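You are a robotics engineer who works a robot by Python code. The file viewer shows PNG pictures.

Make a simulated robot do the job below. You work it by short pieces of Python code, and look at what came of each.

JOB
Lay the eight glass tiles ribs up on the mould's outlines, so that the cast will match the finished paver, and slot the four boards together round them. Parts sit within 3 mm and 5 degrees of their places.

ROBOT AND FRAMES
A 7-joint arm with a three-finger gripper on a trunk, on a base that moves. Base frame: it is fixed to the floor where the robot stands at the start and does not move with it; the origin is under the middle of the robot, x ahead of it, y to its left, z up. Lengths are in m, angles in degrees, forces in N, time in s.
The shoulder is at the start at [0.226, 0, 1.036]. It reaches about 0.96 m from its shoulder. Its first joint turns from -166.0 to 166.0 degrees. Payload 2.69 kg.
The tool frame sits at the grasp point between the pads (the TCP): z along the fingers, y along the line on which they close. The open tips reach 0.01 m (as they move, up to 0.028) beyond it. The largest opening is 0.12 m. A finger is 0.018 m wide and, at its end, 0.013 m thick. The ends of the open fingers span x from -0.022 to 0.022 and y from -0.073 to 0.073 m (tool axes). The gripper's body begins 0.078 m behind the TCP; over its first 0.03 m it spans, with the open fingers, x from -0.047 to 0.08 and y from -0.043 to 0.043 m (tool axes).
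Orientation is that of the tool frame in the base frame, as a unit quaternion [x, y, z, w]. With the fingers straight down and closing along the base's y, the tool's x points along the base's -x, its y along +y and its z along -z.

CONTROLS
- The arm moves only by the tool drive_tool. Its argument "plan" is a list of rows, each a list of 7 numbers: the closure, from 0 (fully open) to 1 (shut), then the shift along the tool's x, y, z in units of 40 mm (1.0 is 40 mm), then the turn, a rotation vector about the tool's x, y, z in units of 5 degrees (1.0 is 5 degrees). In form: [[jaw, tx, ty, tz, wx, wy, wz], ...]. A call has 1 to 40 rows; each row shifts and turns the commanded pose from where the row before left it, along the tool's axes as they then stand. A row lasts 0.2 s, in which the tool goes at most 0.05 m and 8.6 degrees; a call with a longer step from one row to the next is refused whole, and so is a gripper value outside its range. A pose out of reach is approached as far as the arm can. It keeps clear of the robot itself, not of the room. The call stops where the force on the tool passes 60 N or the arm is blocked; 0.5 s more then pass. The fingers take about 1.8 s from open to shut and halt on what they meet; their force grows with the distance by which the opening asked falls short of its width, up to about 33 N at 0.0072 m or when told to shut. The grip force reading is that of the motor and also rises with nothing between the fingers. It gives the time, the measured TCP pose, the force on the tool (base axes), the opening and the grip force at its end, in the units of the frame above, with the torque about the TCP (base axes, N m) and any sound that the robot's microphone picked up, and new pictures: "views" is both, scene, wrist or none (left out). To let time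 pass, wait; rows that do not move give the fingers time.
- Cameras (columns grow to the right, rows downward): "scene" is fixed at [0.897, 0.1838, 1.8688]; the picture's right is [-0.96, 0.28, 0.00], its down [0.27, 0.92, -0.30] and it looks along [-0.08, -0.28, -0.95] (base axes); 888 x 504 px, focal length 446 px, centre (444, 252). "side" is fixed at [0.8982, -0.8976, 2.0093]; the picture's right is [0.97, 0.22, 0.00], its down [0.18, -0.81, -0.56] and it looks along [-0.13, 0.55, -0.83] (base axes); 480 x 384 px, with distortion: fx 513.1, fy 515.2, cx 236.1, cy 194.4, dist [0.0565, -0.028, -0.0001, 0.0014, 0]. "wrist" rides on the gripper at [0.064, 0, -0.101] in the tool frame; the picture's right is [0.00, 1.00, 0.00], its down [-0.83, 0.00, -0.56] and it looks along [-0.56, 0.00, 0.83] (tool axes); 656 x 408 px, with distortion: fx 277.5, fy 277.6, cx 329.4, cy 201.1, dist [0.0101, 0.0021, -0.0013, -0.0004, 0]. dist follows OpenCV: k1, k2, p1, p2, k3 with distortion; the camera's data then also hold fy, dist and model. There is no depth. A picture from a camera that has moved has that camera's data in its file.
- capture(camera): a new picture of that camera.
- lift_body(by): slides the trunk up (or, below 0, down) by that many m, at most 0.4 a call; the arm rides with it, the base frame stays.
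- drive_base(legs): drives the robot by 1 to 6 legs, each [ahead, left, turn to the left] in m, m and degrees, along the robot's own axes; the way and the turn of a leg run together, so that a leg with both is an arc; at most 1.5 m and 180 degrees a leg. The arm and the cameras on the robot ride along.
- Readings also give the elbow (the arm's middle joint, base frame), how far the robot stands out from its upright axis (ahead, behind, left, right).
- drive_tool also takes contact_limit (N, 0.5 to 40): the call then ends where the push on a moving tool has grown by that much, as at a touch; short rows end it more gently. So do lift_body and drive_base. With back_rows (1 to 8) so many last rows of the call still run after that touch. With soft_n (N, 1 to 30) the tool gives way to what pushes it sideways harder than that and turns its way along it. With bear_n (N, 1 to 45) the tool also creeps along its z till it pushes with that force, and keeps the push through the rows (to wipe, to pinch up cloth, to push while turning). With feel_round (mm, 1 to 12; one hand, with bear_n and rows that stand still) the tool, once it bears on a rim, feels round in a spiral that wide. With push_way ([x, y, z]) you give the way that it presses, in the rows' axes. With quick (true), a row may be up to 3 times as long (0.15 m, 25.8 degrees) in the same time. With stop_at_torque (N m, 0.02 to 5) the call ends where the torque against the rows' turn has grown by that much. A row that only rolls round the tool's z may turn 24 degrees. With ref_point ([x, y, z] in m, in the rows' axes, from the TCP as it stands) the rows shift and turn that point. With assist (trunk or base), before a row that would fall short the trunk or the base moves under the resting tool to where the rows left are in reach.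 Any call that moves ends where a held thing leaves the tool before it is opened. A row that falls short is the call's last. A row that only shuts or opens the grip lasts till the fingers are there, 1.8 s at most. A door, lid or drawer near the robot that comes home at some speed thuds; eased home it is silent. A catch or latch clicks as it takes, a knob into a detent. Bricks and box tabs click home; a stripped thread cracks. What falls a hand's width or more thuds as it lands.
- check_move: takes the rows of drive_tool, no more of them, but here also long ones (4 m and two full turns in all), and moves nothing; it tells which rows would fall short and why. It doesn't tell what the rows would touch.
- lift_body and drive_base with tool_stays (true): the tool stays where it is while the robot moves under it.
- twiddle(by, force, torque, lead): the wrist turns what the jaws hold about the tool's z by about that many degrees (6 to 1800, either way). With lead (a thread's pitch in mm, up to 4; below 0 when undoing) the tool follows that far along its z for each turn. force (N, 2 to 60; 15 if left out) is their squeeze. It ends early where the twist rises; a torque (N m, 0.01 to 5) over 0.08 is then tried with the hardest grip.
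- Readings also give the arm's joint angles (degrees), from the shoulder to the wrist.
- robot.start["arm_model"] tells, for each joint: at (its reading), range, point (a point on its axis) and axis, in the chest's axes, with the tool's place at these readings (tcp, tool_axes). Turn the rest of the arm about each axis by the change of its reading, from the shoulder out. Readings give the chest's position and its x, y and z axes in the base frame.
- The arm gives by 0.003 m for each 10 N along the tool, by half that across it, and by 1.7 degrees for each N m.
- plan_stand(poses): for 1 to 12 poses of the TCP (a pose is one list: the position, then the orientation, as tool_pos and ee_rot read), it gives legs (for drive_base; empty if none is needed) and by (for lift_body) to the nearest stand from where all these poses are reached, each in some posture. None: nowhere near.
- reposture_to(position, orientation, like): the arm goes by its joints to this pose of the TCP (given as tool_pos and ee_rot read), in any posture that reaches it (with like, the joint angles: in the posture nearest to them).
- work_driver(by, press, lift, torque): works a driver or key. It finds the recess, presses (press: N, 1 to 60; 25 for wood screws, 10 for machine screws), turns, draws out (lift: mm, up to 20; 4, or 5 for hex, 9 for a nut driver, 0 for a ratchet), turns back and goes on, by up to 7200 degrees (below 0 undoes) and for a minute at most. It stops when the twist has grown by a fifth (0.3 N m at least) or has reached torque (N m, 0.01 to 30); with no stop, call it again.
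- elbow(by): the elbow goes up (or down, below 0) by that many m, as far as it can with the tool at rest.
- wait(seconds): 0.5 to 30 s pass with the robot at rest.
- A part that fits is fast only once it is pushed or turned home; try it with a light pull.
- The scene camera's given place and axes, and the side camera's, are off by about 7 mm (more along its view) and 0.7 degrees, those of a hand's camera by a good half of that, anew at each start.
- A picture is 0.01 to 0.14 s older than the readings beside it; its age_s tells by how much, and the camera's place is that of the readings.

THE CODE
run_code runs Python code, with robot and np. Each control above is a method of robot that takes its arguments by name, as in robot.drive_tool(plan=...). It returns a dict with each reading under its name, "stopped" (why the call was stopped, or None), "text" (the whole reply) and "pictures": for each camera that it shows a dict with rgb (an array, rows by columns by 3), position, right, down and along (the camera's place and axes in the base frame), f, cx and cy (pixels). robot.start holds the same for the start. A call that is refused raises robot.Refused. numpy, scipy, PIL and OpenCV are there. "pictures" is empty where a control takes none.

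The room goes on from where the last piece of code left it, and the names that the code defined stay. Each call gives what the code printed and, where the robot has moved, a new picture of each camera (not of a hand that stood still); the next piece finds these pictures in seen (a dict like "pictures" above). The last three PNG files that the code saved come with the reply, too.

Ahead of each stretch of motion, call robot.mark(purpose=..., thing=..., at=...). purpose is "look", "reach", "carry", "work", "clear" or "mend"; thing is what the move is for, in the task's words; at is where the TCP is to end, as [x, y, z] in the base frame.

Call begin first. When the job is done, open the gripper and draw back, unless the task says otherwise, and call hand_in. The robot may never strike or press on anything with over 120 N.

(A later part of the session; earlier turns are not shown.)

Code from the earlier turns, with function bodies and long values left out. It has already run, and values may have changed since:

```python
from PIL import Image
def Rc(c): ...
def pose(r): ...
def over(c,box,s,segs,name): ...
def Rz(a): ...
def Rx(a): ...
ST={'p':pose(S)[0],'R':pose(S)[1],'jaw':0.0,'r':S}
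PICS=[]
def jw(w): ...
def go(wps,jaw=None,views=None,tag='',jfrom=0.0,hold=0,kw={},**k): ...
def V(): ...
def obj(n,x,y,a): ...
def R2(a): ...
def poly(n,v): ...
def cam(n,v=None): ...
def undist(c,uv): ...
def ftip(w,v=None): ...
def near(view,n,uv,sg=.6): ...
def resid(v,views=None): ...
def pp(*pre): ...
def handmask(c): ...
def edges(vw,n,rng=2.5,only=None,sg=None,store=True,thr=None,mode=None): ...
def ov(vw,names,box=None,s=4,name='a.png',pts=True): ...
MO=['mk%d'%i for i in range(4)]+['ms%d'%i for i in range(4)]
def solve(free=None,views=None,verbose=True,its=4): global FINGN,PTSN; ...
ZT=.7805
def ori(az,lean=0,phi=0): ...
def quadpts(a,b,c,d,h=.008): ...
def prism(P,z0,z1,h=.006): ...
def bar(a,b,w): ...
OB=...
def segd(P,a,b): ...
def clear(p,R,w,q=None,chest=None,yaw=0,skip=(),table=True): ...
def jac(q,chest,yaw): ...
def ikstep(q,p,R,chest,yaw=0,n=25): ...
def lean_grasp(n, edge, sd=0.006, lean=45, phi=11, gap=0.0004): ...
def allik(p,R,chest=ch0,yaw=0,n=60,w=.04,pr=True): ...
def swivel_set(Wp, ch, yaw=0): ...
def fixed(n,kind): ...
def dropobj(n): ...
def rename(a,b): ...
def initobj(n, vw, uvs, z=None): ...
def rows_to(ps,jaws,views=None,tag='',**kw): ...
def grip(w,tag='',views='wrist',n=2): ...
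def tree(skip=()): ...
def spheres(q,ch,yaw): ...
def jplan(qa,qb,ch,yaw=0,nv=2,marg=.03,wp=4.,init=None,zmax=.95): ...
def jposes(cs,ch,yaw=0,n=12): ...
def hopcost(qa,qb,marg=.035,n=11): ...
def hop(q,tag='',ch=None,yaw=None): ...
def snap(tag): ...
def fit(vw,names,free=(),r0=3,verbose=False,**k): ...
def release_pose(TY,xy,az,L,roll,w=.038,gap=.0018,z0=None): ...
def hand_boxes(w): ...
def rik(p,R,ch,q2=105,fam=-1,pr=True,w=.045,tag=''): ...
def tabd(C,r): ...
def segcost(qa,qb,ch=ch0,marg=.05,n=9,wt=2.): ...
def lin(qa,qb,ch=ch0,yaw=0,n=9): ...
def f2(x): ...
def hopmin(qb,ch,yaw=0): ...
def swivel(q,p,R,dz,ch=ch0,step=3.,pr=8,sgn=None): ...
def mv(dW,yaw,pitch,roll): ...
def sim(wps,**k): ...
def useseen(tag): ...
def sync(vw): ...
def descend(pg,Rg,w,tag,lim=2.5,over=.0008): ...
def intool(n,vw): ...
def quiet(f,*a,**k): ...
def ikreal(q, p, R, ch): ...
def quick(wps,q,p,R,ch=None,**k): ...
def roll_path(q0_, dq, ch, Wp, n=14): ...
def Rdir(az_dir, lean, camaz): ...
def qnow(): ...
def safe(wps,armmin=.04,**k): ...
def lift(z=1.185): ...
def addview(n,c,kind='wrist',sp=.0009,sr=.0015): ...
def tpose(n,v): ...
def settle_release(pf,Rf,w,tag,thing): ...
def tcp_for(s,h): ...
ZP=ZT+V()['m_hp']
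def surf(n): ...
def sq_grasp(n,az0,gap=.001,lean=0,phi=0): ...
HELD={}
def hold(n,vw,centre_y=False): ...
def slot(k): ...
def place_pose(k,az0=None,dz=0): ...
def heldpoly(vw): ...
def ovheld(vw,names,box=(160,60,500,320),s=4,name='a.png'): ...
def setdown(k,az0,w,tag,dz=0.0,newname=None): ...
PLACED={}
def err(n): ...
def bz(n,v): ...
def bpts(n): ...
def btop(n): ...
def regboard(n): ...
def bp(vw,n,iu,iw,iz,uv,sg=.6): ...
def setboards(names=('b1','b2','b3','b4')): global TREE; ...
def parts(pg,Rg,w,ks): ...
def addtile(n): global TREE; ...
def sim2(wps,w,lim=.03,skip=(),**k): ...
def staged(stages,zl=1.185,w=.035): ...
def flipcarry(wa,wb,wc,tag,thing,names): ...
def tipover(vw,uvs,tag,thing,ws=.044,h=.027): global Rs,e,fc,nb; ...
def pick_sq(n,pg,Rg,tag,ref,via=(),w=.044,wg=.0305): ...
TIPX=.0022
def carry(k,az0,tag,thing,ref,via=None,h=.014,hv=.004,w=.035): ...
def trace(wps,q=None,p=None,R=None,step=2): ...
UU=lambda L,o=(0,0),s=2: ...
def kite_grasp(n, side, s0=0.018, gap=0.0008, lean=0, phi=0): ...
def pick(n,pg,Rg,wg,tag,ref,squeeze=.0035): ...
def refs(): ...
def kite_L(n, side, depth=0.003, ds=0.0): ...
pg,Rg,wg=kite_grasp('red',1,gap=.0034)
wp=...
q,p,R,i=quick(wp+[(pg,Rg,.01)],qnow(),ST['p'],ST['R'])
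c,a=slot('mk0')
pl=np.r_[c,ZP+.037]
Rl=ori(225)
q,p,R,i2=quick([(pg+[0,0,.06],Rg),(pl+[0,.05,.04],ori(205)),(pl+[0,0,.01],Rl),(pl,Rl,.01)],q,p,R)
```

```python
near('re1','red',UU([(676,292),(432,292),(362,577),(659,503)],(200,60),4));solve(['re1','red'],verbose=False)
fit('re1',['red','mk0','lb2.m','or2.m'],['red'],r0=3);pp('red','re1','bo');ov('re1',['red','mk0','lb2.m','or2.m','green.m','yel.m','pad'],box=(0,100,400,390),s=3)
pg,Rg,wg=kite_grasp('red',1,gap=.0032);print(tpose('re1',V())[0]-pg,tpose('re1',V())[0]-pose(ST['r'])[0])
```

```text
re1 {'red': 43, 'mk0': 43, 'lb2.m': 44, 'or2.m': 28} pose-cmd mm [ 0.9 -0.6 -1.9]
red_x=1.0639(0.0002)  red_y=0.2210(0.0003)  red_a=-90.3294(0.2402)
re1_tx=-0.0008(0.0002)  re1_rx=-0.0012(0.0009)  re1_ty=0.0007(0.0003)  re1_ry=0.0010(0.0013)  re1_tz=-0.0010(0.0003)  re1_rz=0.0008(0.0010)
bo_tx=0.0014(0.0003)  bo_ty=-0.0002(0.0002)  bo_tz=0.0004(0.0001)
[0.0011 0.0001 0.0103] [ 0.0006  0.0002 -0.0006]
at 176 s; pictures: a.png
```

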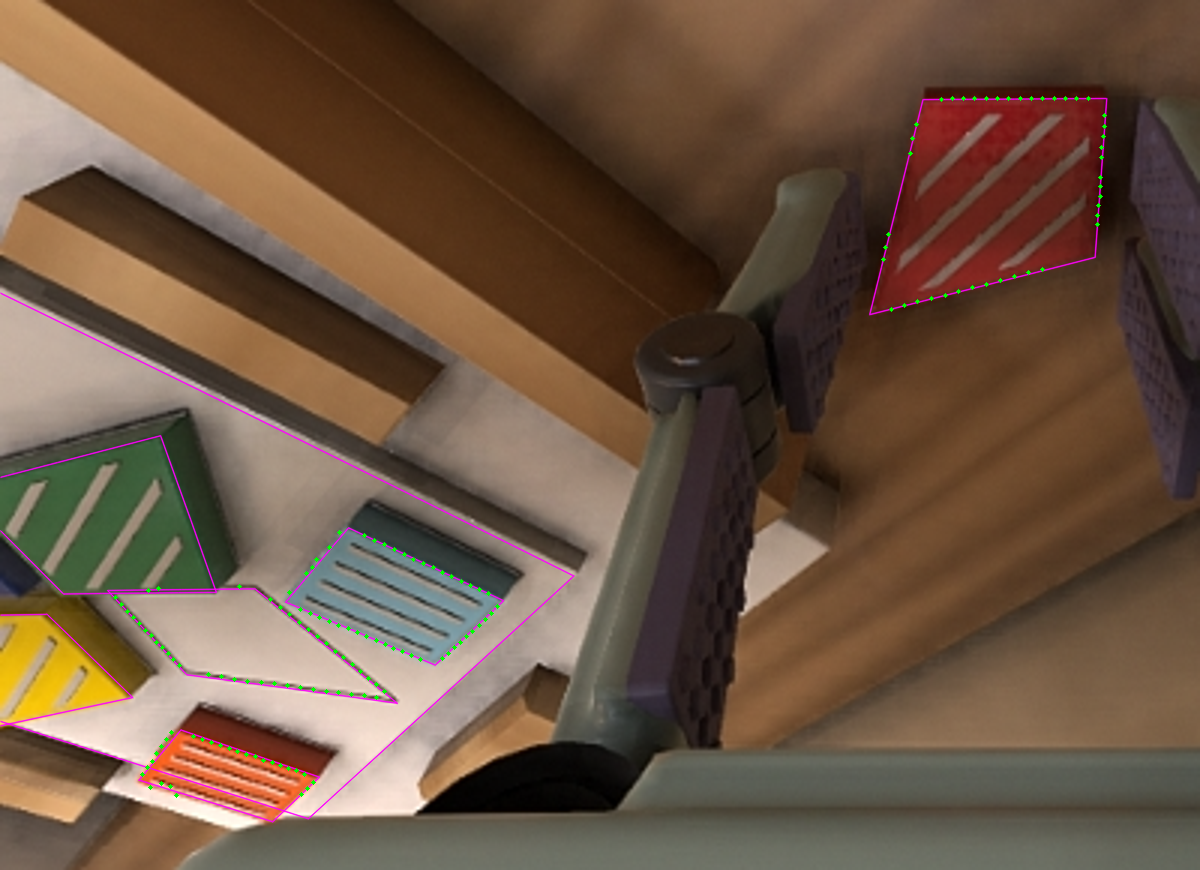

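```python
sync('re1');ST['p'][2]+=.0004
r=pick('red',pg,Rg,wg,'re2',['mk0','lb2.m'],squeeze=.003);hold('red','re2')
```

```text
re2a t 177.1 stop None p [1.0617 0.2153 0.814 ] err mm [-0.8 -1.5  0.4] deg [-0.1 -0.1 -0.1] F [0.6, -0.3, 0.2] w 0.0468 f 0.1 q [-3.9, 93.7, -94.6, 56.1, -84.5, 88.4, -74.8] elb [0.8518, -0.0749, 1.0569] {}
re2 t 178.0 stop None p [1.0617 0.2153 0.8141] err mm [-0.8 -1.5  0.5] deg [-0.2 -0.2 -0.1] F [0.2, 1.1, 0.1] w 0.0403 f 12.2 q [-3.9, 93.8, -94.6, 56.1, -84.5, 88.4, -74.7] elb [0.8518, -0.0749, 1.0569] {}
re2 {'mk0': 42, 'lb2.m': 17} pose-cmd mm [ 0.7 -2.6 -0.7]
re2 {'mk0': 43, 'lb2.m': 45, 'red': 19} pose-cmd mm [ 0.6 -0.5 -0.8]
red_x=1.0635(0.0003)  red_y=0.2205(0.0004)  red_a=-91.1002(0.5230)
held at [ 2.9  3.4 32.3] yaw in hand -225.8
at 178 s; pictures: scene, wrist, side, a.png
```

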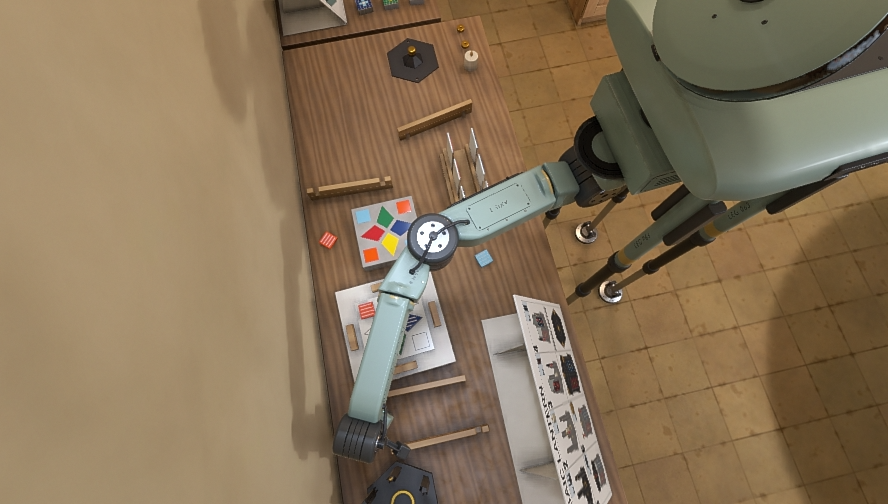

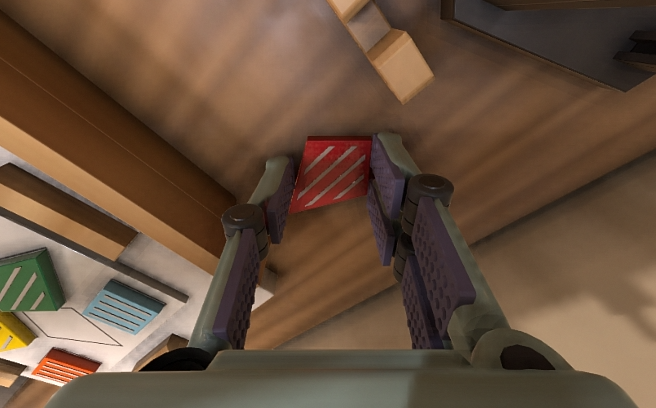

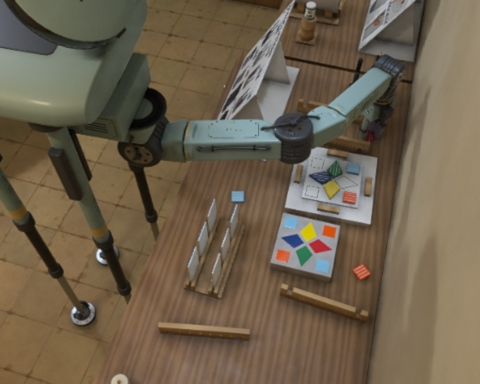

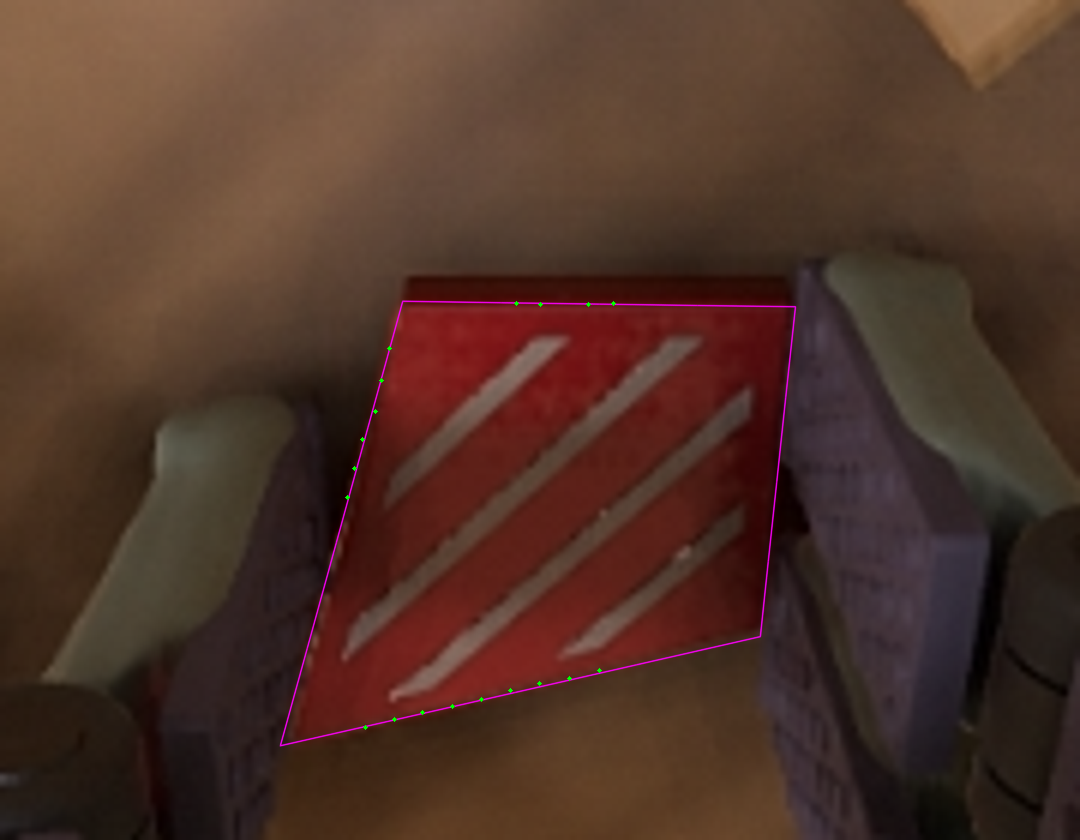

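```python
rename('red','red.h');HELD['n']='red.h';HELD['c']=np.array([.0021,.0035,.033]);HELD['T']=ori(0).T@Rz(135)
pp_,Rp=place_pose('mk0');print(pp_,np.degrees(np.arctan2(Rp[1,0],Rp[0,0])))
via=[(ST['p']+[0,0,.012],ST['R'],.008),(ST['p']+[0,-.003,.058],ST['R'],.025),(ST['p']+[-.01,-.06,.068],ori(160),.03),(pp_+[.004,.04,.035],ori(212),.03)]
r=carry('mk0',225,'re3','red glass tile',refs(),via=via,h=.02,hv=.008,w=.04)
```

```text
[1.01   0.0106 0.8381] -135.25161221329768
n 21 err 0.0000 q [  32.   95.  -88.   95.  -85.   92. -161.] min elb z 1.057 {'arm-wall': (0.059, 0), 'Tlb2.m': (0.008, 20), 'Tor2.m': (0.008, 20), 'Tgreen.m': (0.006, 20), 'Tblue.m': (0.008, 20), 'Tyel.m': (0.007, 20)}
re3 t 182.5 stop None p [1.0064 0.0097 0.8458] err mm [-3.6 -0.9 -0.3] deg [-0.3  0.1 -0.3] F [-0.4, -0.1, -1.0] w 0.0403 f 12.8 q [31.9, 94.5, -87.3, 95.5, -85.4, 92.5, -160.6] elb [0.8175, -0.2969, 1.0665] {}
re3 {'mk0': 20, 'ms1': 56, 'ms2': 0} pose-cmd mm [-1.4 -0.3  1.2]
hover mm [-1.4 -0.3  9.2] deg [-0.32  0.1  -0.08]
at 183 s; pictures: scene, wrist, side, a.png
```

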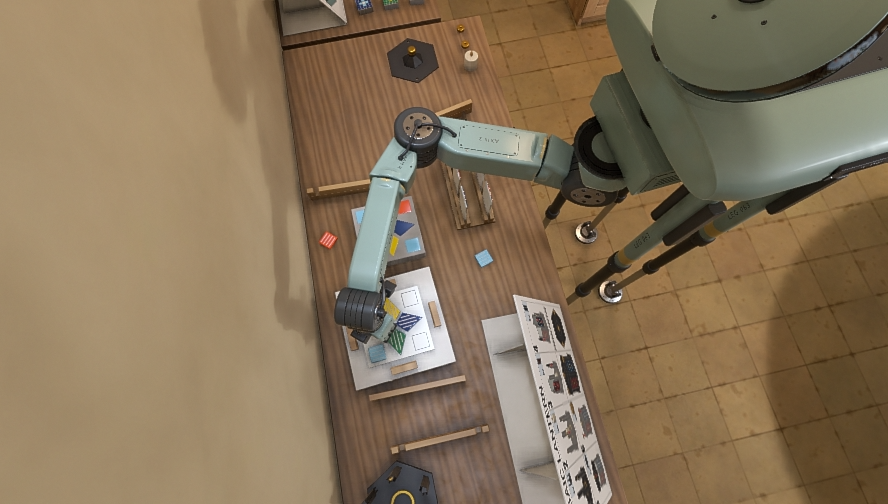

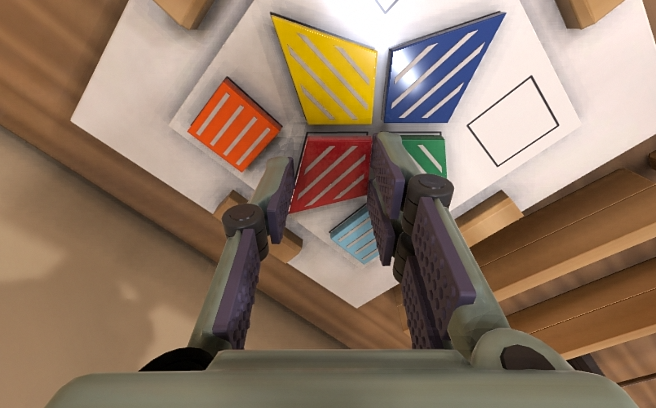

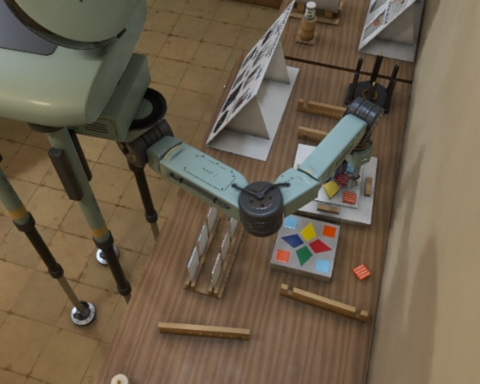

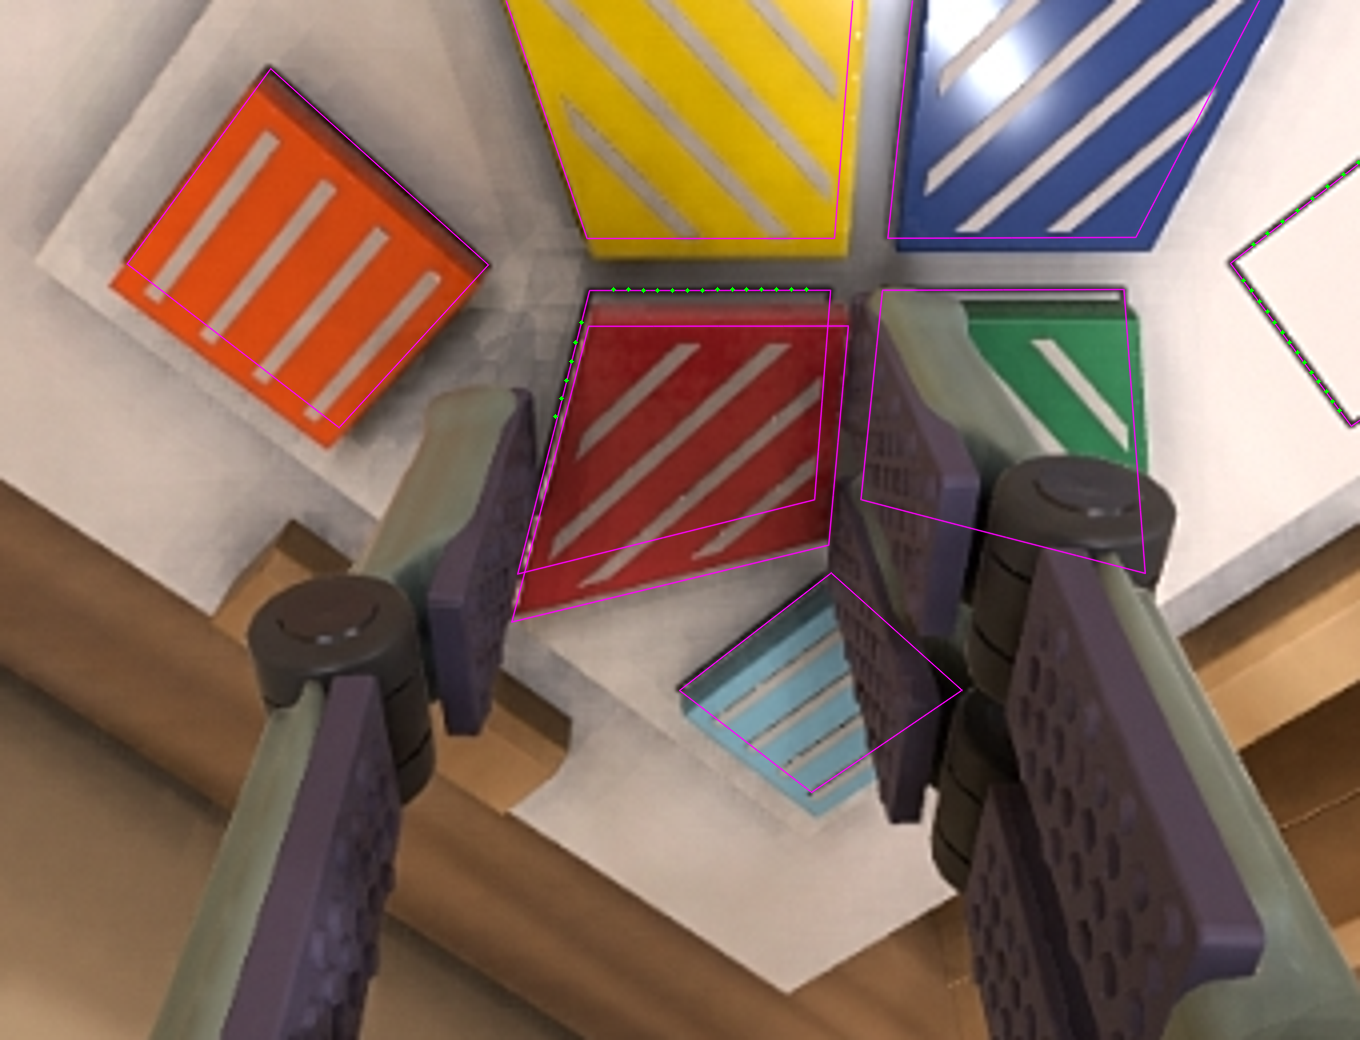

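```python
sync('re3');ST['p'][2]-=.0003;pt=pp_+[0,0,.0048];d=ST['p']-pt
r=rows_to([(pt+d*b,Rp) for b in(.5,.1,0,0)],[ST['jaw']]*4,'wrist','re4');addview('re4',PICS[-1]);fit('re4',refs(),r0=4)
print(((tpose('re4',V())[0]-pp_)*1e3).round(1),((pose(r)[0]-pp_)*1e3).round(1));ovheld('re4',MO)
```

```text
re4 t 183.4 stop None p [1.0097 0.0101 0.8414] err mm [-0.3 -0.5 -1.5] deg [-0.3  0.  -0.3] F [-0.5, 0.4, 1.1] w 0.0403 f 13.0 q [31.7, 94.2, -87.6, 95.2, -85.8, 92.2, -160.8] elb [0.8157, -0.295, 1.062] {}
re4 {'mk0': 16, 'ms1': 56, 'ms2': 0} pose-cmd mm [0.5 0.3 0.8]
[0.5 0.3 5.6] [-0.3 -0.5  3.3]
at 183 s; pictures: scene, wrist, side, a.png
```

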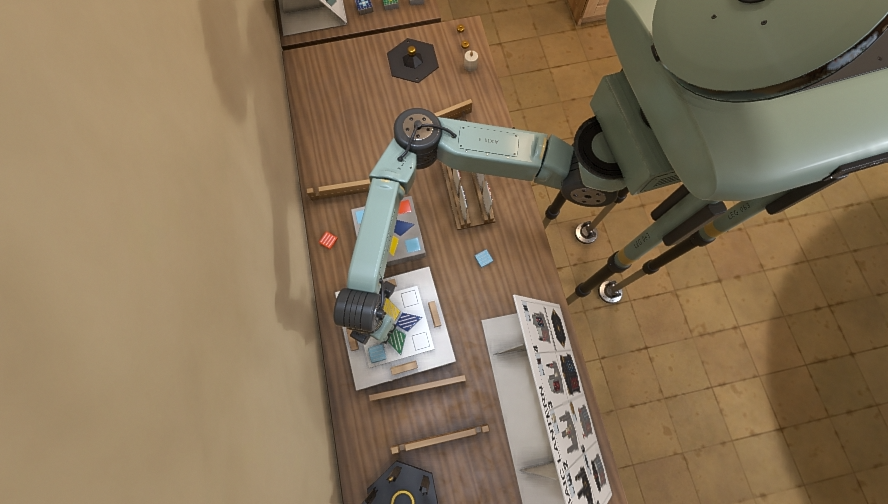

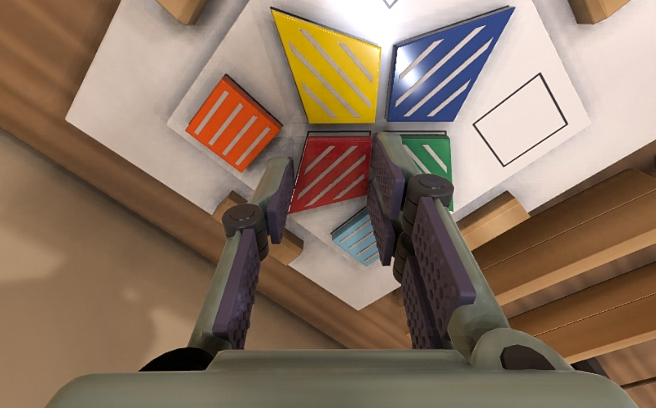

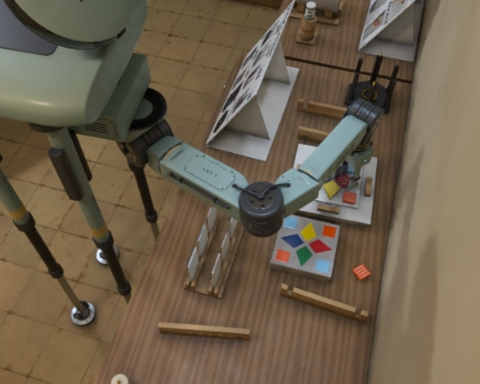

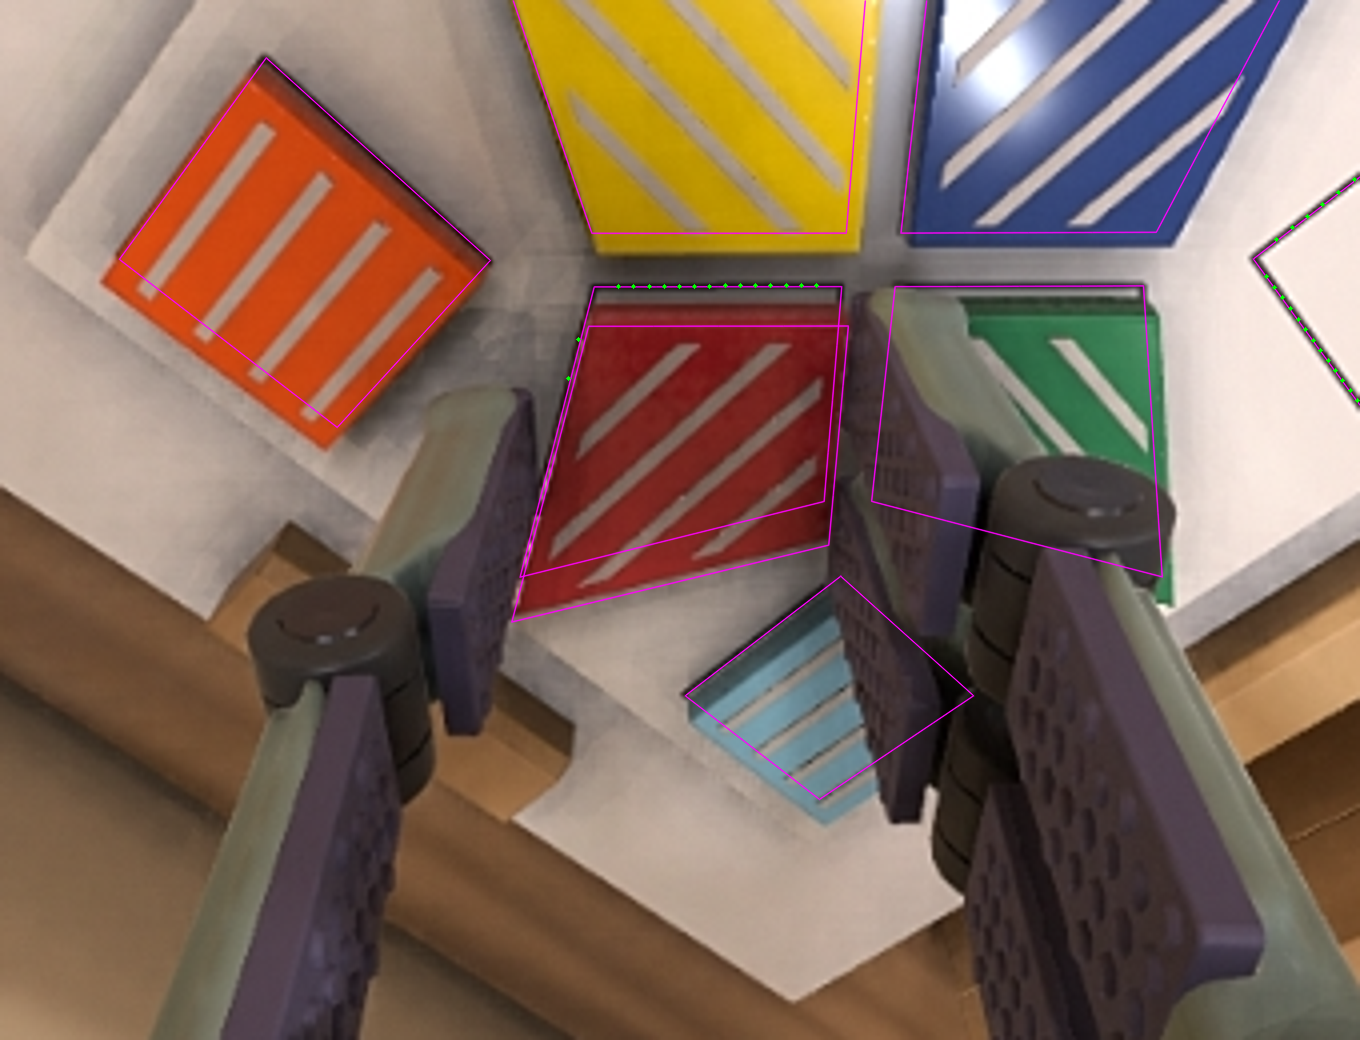

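```python
r=robot.wait(seconds=.5);print(r['contact_force'],r['tool_pos'])
snap('re5');fit('re5',refs(),r0=3);print(((tpose('re5',V())[0]-pp_)*1e3).round(1))
```

```text
[-0.4, 0.2, -0.3] [1.0097, 0.0101, 0.8415]
re5 {'mk0': 16, 'ms1': 56, 'ms2': 0} pose-cmd mm [0.5 0.3 0.8]
[0.5 0.3 5.6]
at 184 s; pictures: scene, wrist, side
```

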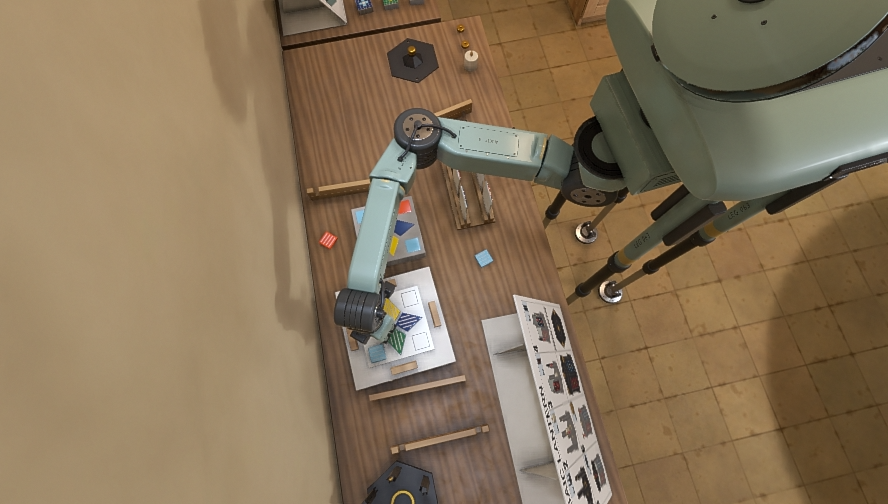

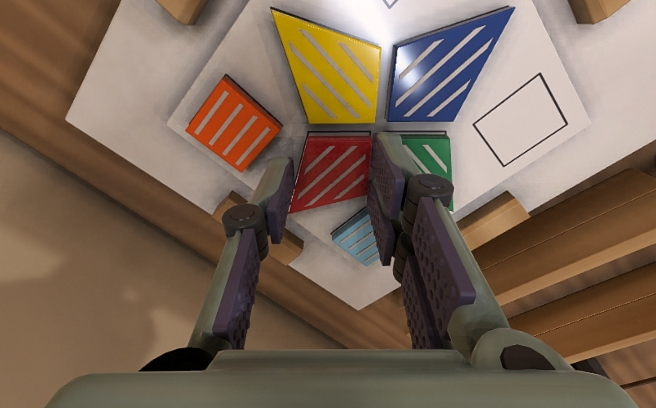

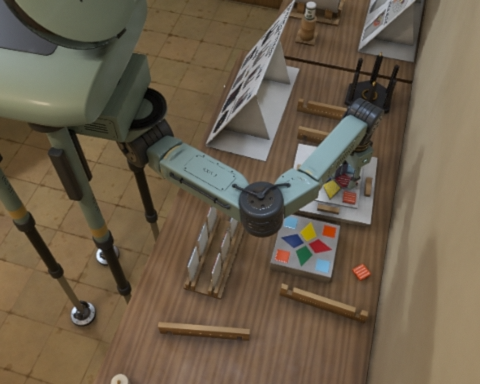

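```python
r=grip(.046,'re6','wrist',n=2);addview('re6',PICS[-1]);c,a=slot('mk0');obj('red.m',c[0],c[1],a)
fit('re6',refs(),r0=3);PLACED['red.m']='mk0';fit('re6',['red.m'],['red.m'],r0=4);err('red.m');ov('re6',list(PLACED)+refs(),box=(160,0,600,290),s=3)
```

```text
re6 t 184.7 stop None p [1.0096 0.0101 0.8415] err mm [-0.4 -0.5 -1.4] deg [-0.2 -0.1 -0.3] F [0.5, 0.6, 0.1] w 0.0457 f 0.0 q [31.7, 94.2, -87.6, 95.2, -85.8, 92.2, -160.8] elb [0.8157, -0.295, 1.062] {}
re6 {'mk0': 19, 'ms1': 56, 'ms2': 0} pose-cmd mm [0.4 0.2 0.8]
re6 {'red.m': 44} pose-cmd mm [0.4 0.3 0.6]
red.m off mm [1.5 1.3] deg 0.5 sd 0.1 0.1
at 185 s; pictures: scene, wrist, side, a.png
```

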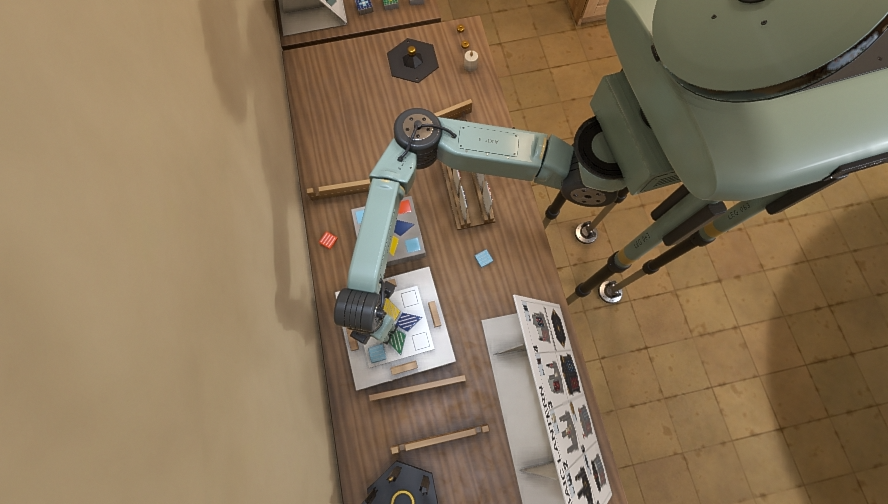

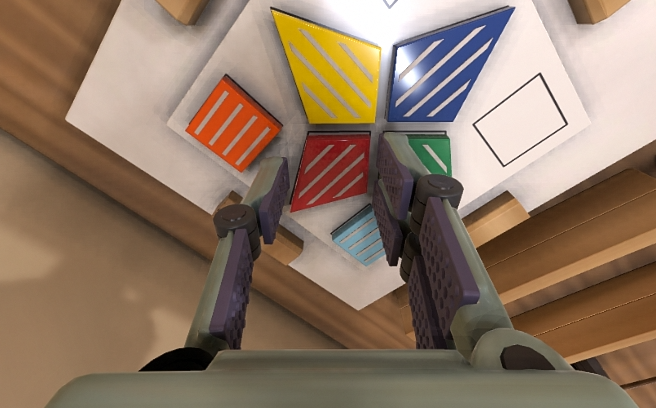

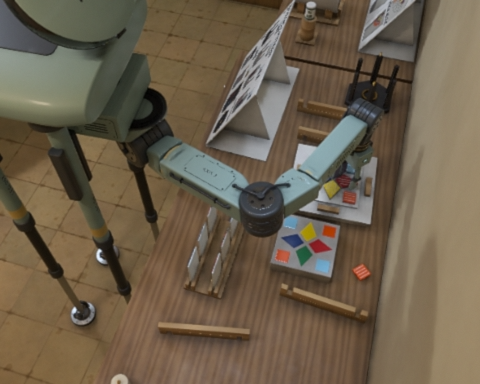

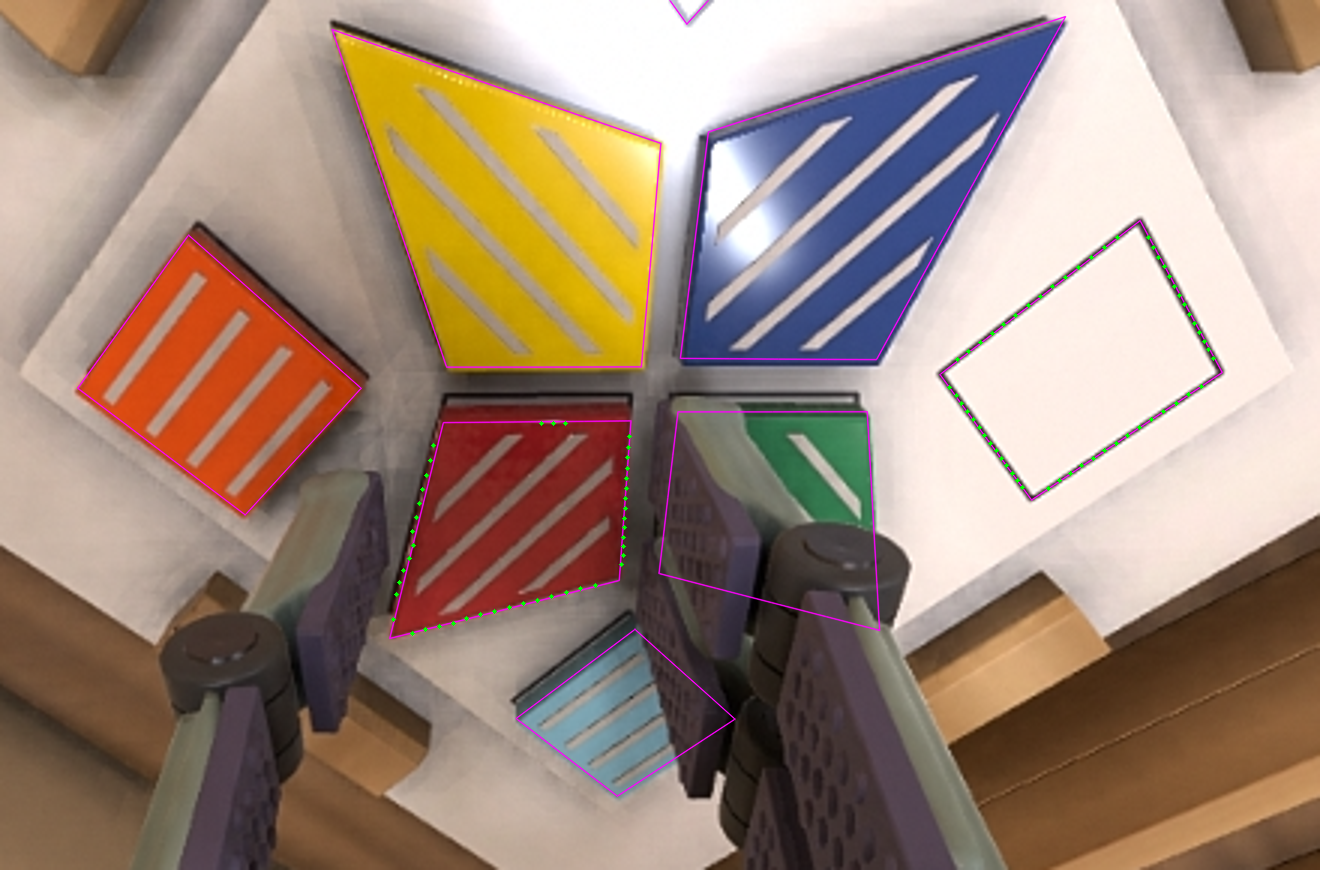

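```python
addtile('red.m');TREE=tree();sync('re6')
W=OB['wall'];m=(abs(W[:,1]+.25)<.02);print(W[m].min(0),W[m].max(0))
for az0 in(223,133):
  for lean,phi in((0,0),(8,1.5),(12,2.5),(16,3.5)):
    pg,Rg=sq_grasp('or1',az0,gap=.003,lean=lean,phi=phi);c_=clear(pg,Rg,.044);print(az0,lean,pg,{k:round(v,3) for k,v in c_.items() if v<.04})
    wp=[(ST['p']+[0,0,.016],ST['R'],.012),(ST['p']+[.005,-.04,.035],ST['R']),(pg+[-.012,.03,.07],Rg),(pg+[0,0,.04],Rg),(pg,Rg,.02)];sim2(wp,.044,lim=.0)
```

```text
[ 1.1352 -0.2658  0.7805] [ 1.1369 -0.2419  1.25  ]
223 0 [ 1.0861 -0.2484  0.8114] {'paver': np.float64(0.03), 'wall': np.float64(-0.008)}
n 14 err 0.4461 q [  52.   83.  -80.   79.  -99.   99. -172.] min elb z 0.997 {'arm-rack': (0.025, 13), 'wall': (-0.008, 11), 'arm-wall': (0.007, 11)}
223 8 [ 1.0838 -0.2515  0.8137] {'paver': np.float64(0.027), 'wall': np.float64(0.01)}
n 14 err 0.4676 q [  57.   79.  -76.   83.  -99.   95. -172.] min elb z 0.974 {'arm-rack': (0.005, 13), 'arm-wall': (0.029, 11)}
223 12 [ 1.0827 -0.2532  0.8145] {'paver': np.float64(0.026), 'wall': np.float64(0.015)}
n 14 err 0.4862 q [  59.   76.  -75.   85.  -99.   94. -172.] min elb z 0.961 {'arm-rack': (-0.001, 13), 'arm-wall': (0.039, 11)}
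223 16 [ 1.0816 -0.2548  0.8152] {'paver': np.float64(0.025), 'wall': np.float64(0.018)}
n 14 err 0.5079 q [  62.   74.  -73.   86.  -99.   92. -172.] min elb z 0.948 {'arm-rack': (-0.007, 13), 'arm-wall': (0.05, 11)}
133 0 [ 1.0861 -0.2484  0.8114] {'paver': np.float64(0.039), 'wall': np.float64(-0.008)}
n 21 err 0.0000 q [  50.   93.  -92.   78.  -87.   89. -104.] min elb z 1.052 {'wall': (-0.008, 19), 'arm-wall': (0.002, 19)}
133 8 [ 1.0829 -0.246   0.8137] {'paver': np.float64(0.035), 'wall': np.float64(0.01)}
n 21 err 0.0000 q [ 53.  93. -92.  87. -94.  86. -98.] min elb z 1.056 {'arm-wall': (0.034, 20)}
133 12 [ 1.0813 -0.2449  0.8145] {'paver': np.float64(0.032), 'wall': np.float64(0.01)}
n 21 err 0.0000 q [ 54.  93. -92.  92. -98.  84. -94.] min elb z 1.056 {'arm-wall': (0.05, 18)}
133 16 [ 1.0797 -0.2438  0.8152] {'paver': np.float64(0.03), 'wall': np.float64(0.012)}
n 21 err 0.0000 q [  55.   93.  -92.   96. -103.   83.  -91.] min elb z 1.056 {'arm-wall': (0.066, 20)}
at 185 s; pictures: none, as the robot has not moved
```

```python
def wallov(vw,name,box,s):
    c=cam(vw);Wb=W[abs(W[:,2]-ZT)<1e-3];Wb=Wb[np.argsort(Wb[:,1])];ok=((Wb-c['position'])@Rc(c))[:,2]>.06
    im=over(c,box,s,[(Wb[ok],(255,0,255))],None);Image.fromarray(im).save(name)
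wallov('b1v','a.png',(400,150,656,350),4);wallov('re6','b.png',(0,80,420,380),3);wallov('ye4','c.png',(240,180,656,380),3)
```

```text
at 185 s; pictures: a.png, b.png, c.png
```

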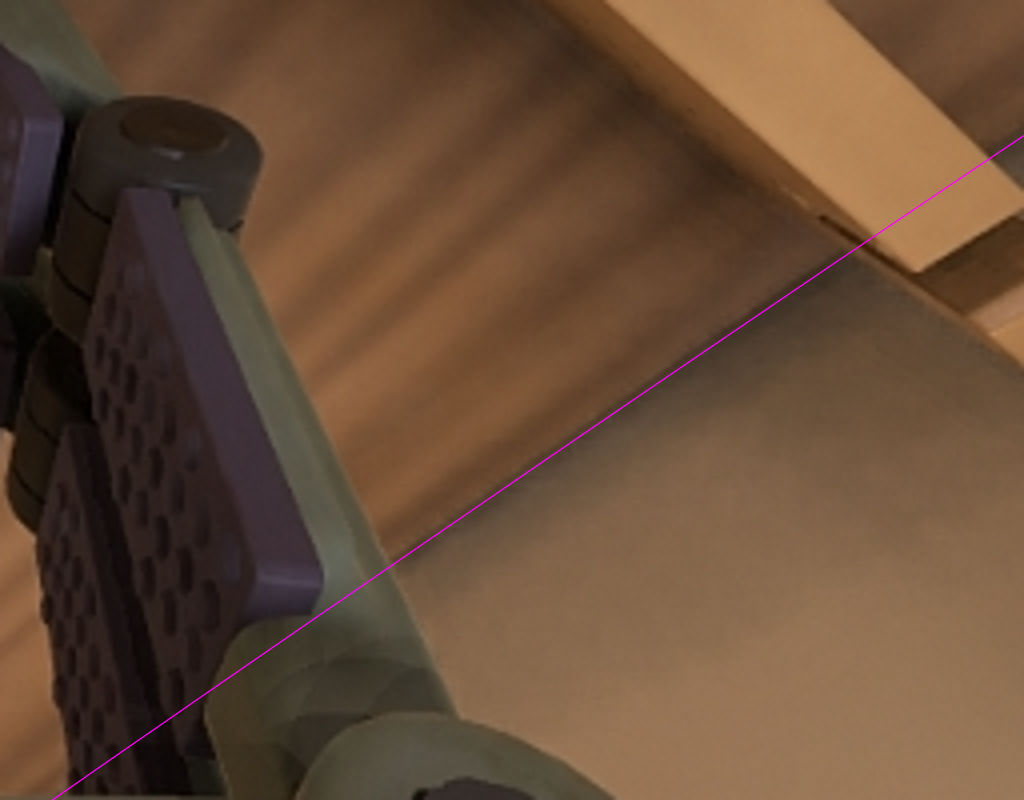

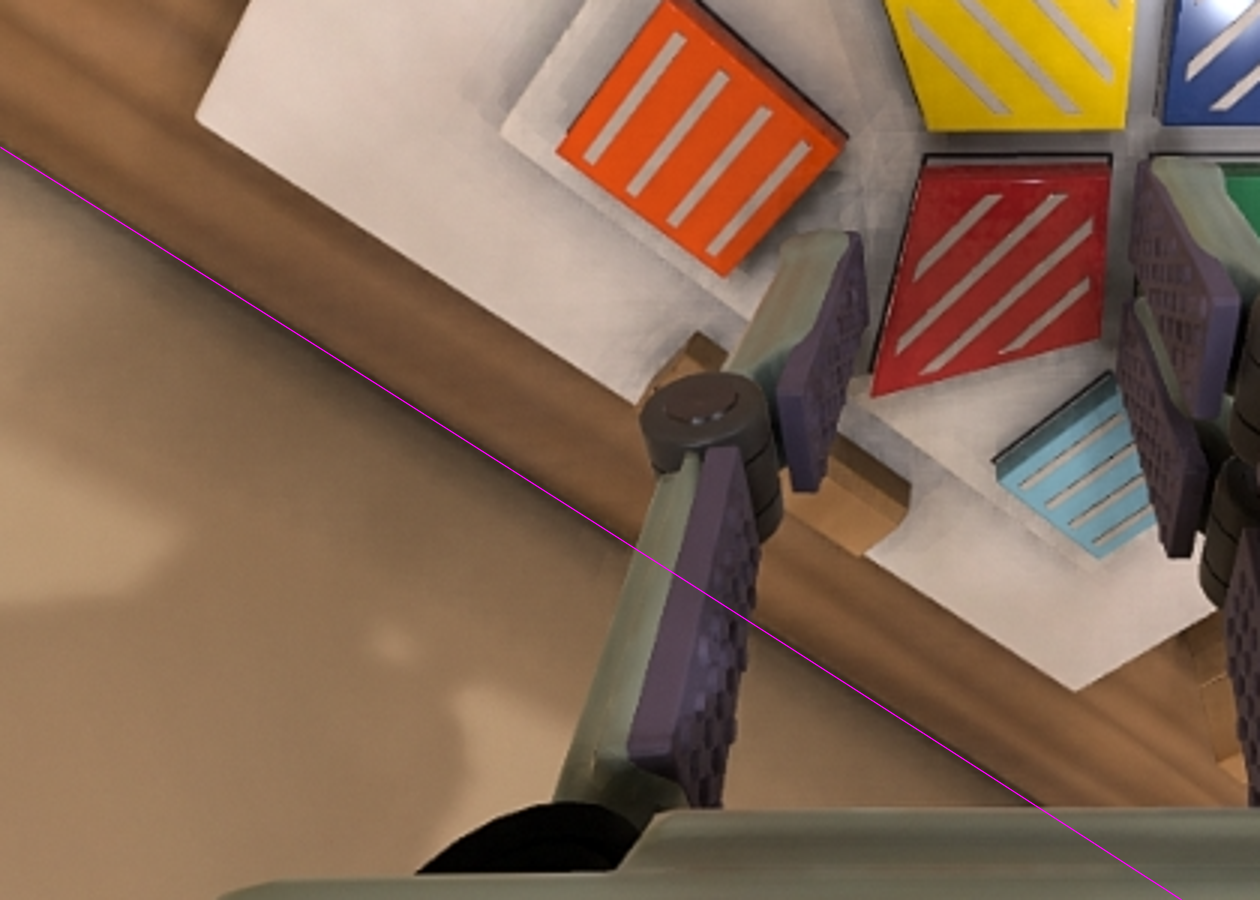

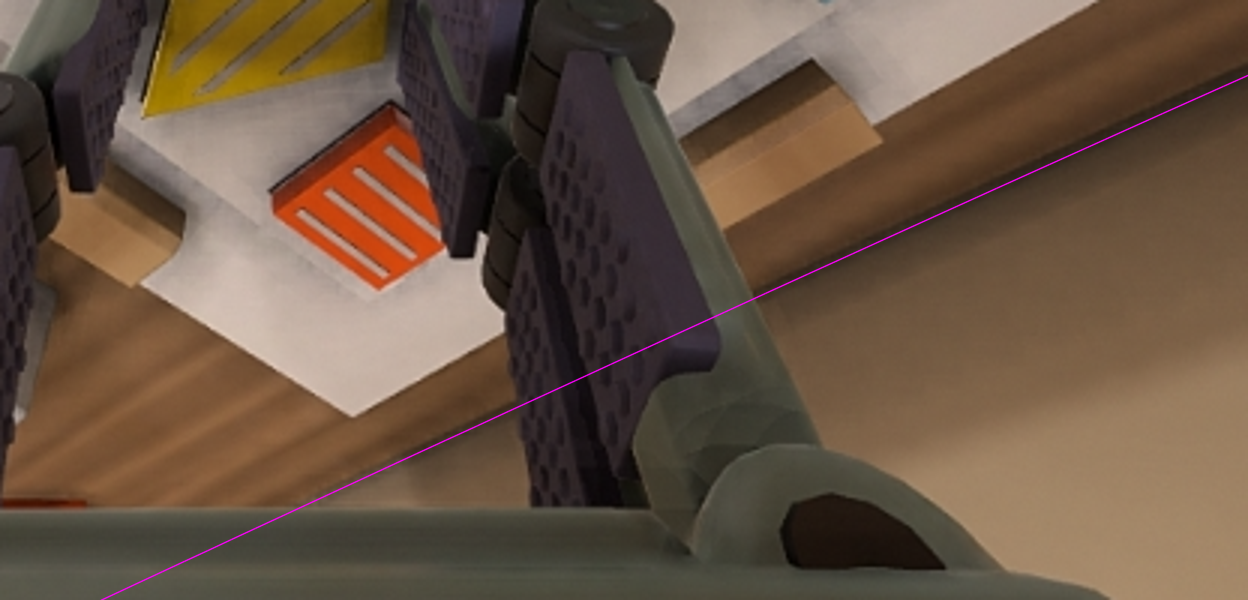

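```python
pg,Rg=sq_grasp('or1',133,gap=.003,lean=8,phi=3);parts(pg,Rg,.042,['wall','paver'])
wp=[(ST['p']+[0,0,.014],ST['R'],.012),(ST['p']+[.005,-.04,.032],ori(208)),(pg+[-.016,.03,.065],Rz(8)@Rg),(pg+[-.006,0,.04],Rg),(pg+[-.001,0,.013],Rg,.02)]
if sim2(wp,.042,lim=.03):
    robot.mark(purpose='reach',thing='orange glass tile',at=pg.tolist())
    r=go(wp,jaw=jw(.042),jfrom=.3,views='wrist',tag='or1v');addview('or1v',PICS[-1]);ov('or1v',['or1'],box=(200,60,460,260),s=4,pts=False)
```

```text
wall [59, 63, 63, 11, 12, 17, 18, 18, 74]
    paver [40, 35, 39, 70, 69, 68, 68, 86, 71]
n 18 err 0.0000 q [ 54.  94. -91.  89. -93.  85. -98.] min elb z 1.061 {'mould': (0.015, 0), 'wall': (0.012, 17), 'arm-wall': (0.04, 17), 'Tlb2.m': (0.009, 0), 'Tor2.m': (0.008, 0), 'Tgreen.m': (0.008, 0), 'Tblue.m': (0.009, 0), 'Tyel.m': (0.009, 0), 'Tred.m': (0.008, 0)}
or1v t 188.7 stop None p [ 1.079  -0.2468  0.8269] err mm [-2.4 -0.3 -0. ] deg [ 0.   0.3 -0.4] F [0.6, 0.4, -0.2] w 0.0422 f 0.0 q [54.3, 94.4, -90.8, 88.9, -92.9, 85.4, -97.4] elb [0.7341, -0.4055, 1.062] {}
at 189 s; pictures: scene, wrist, side, a.png
```

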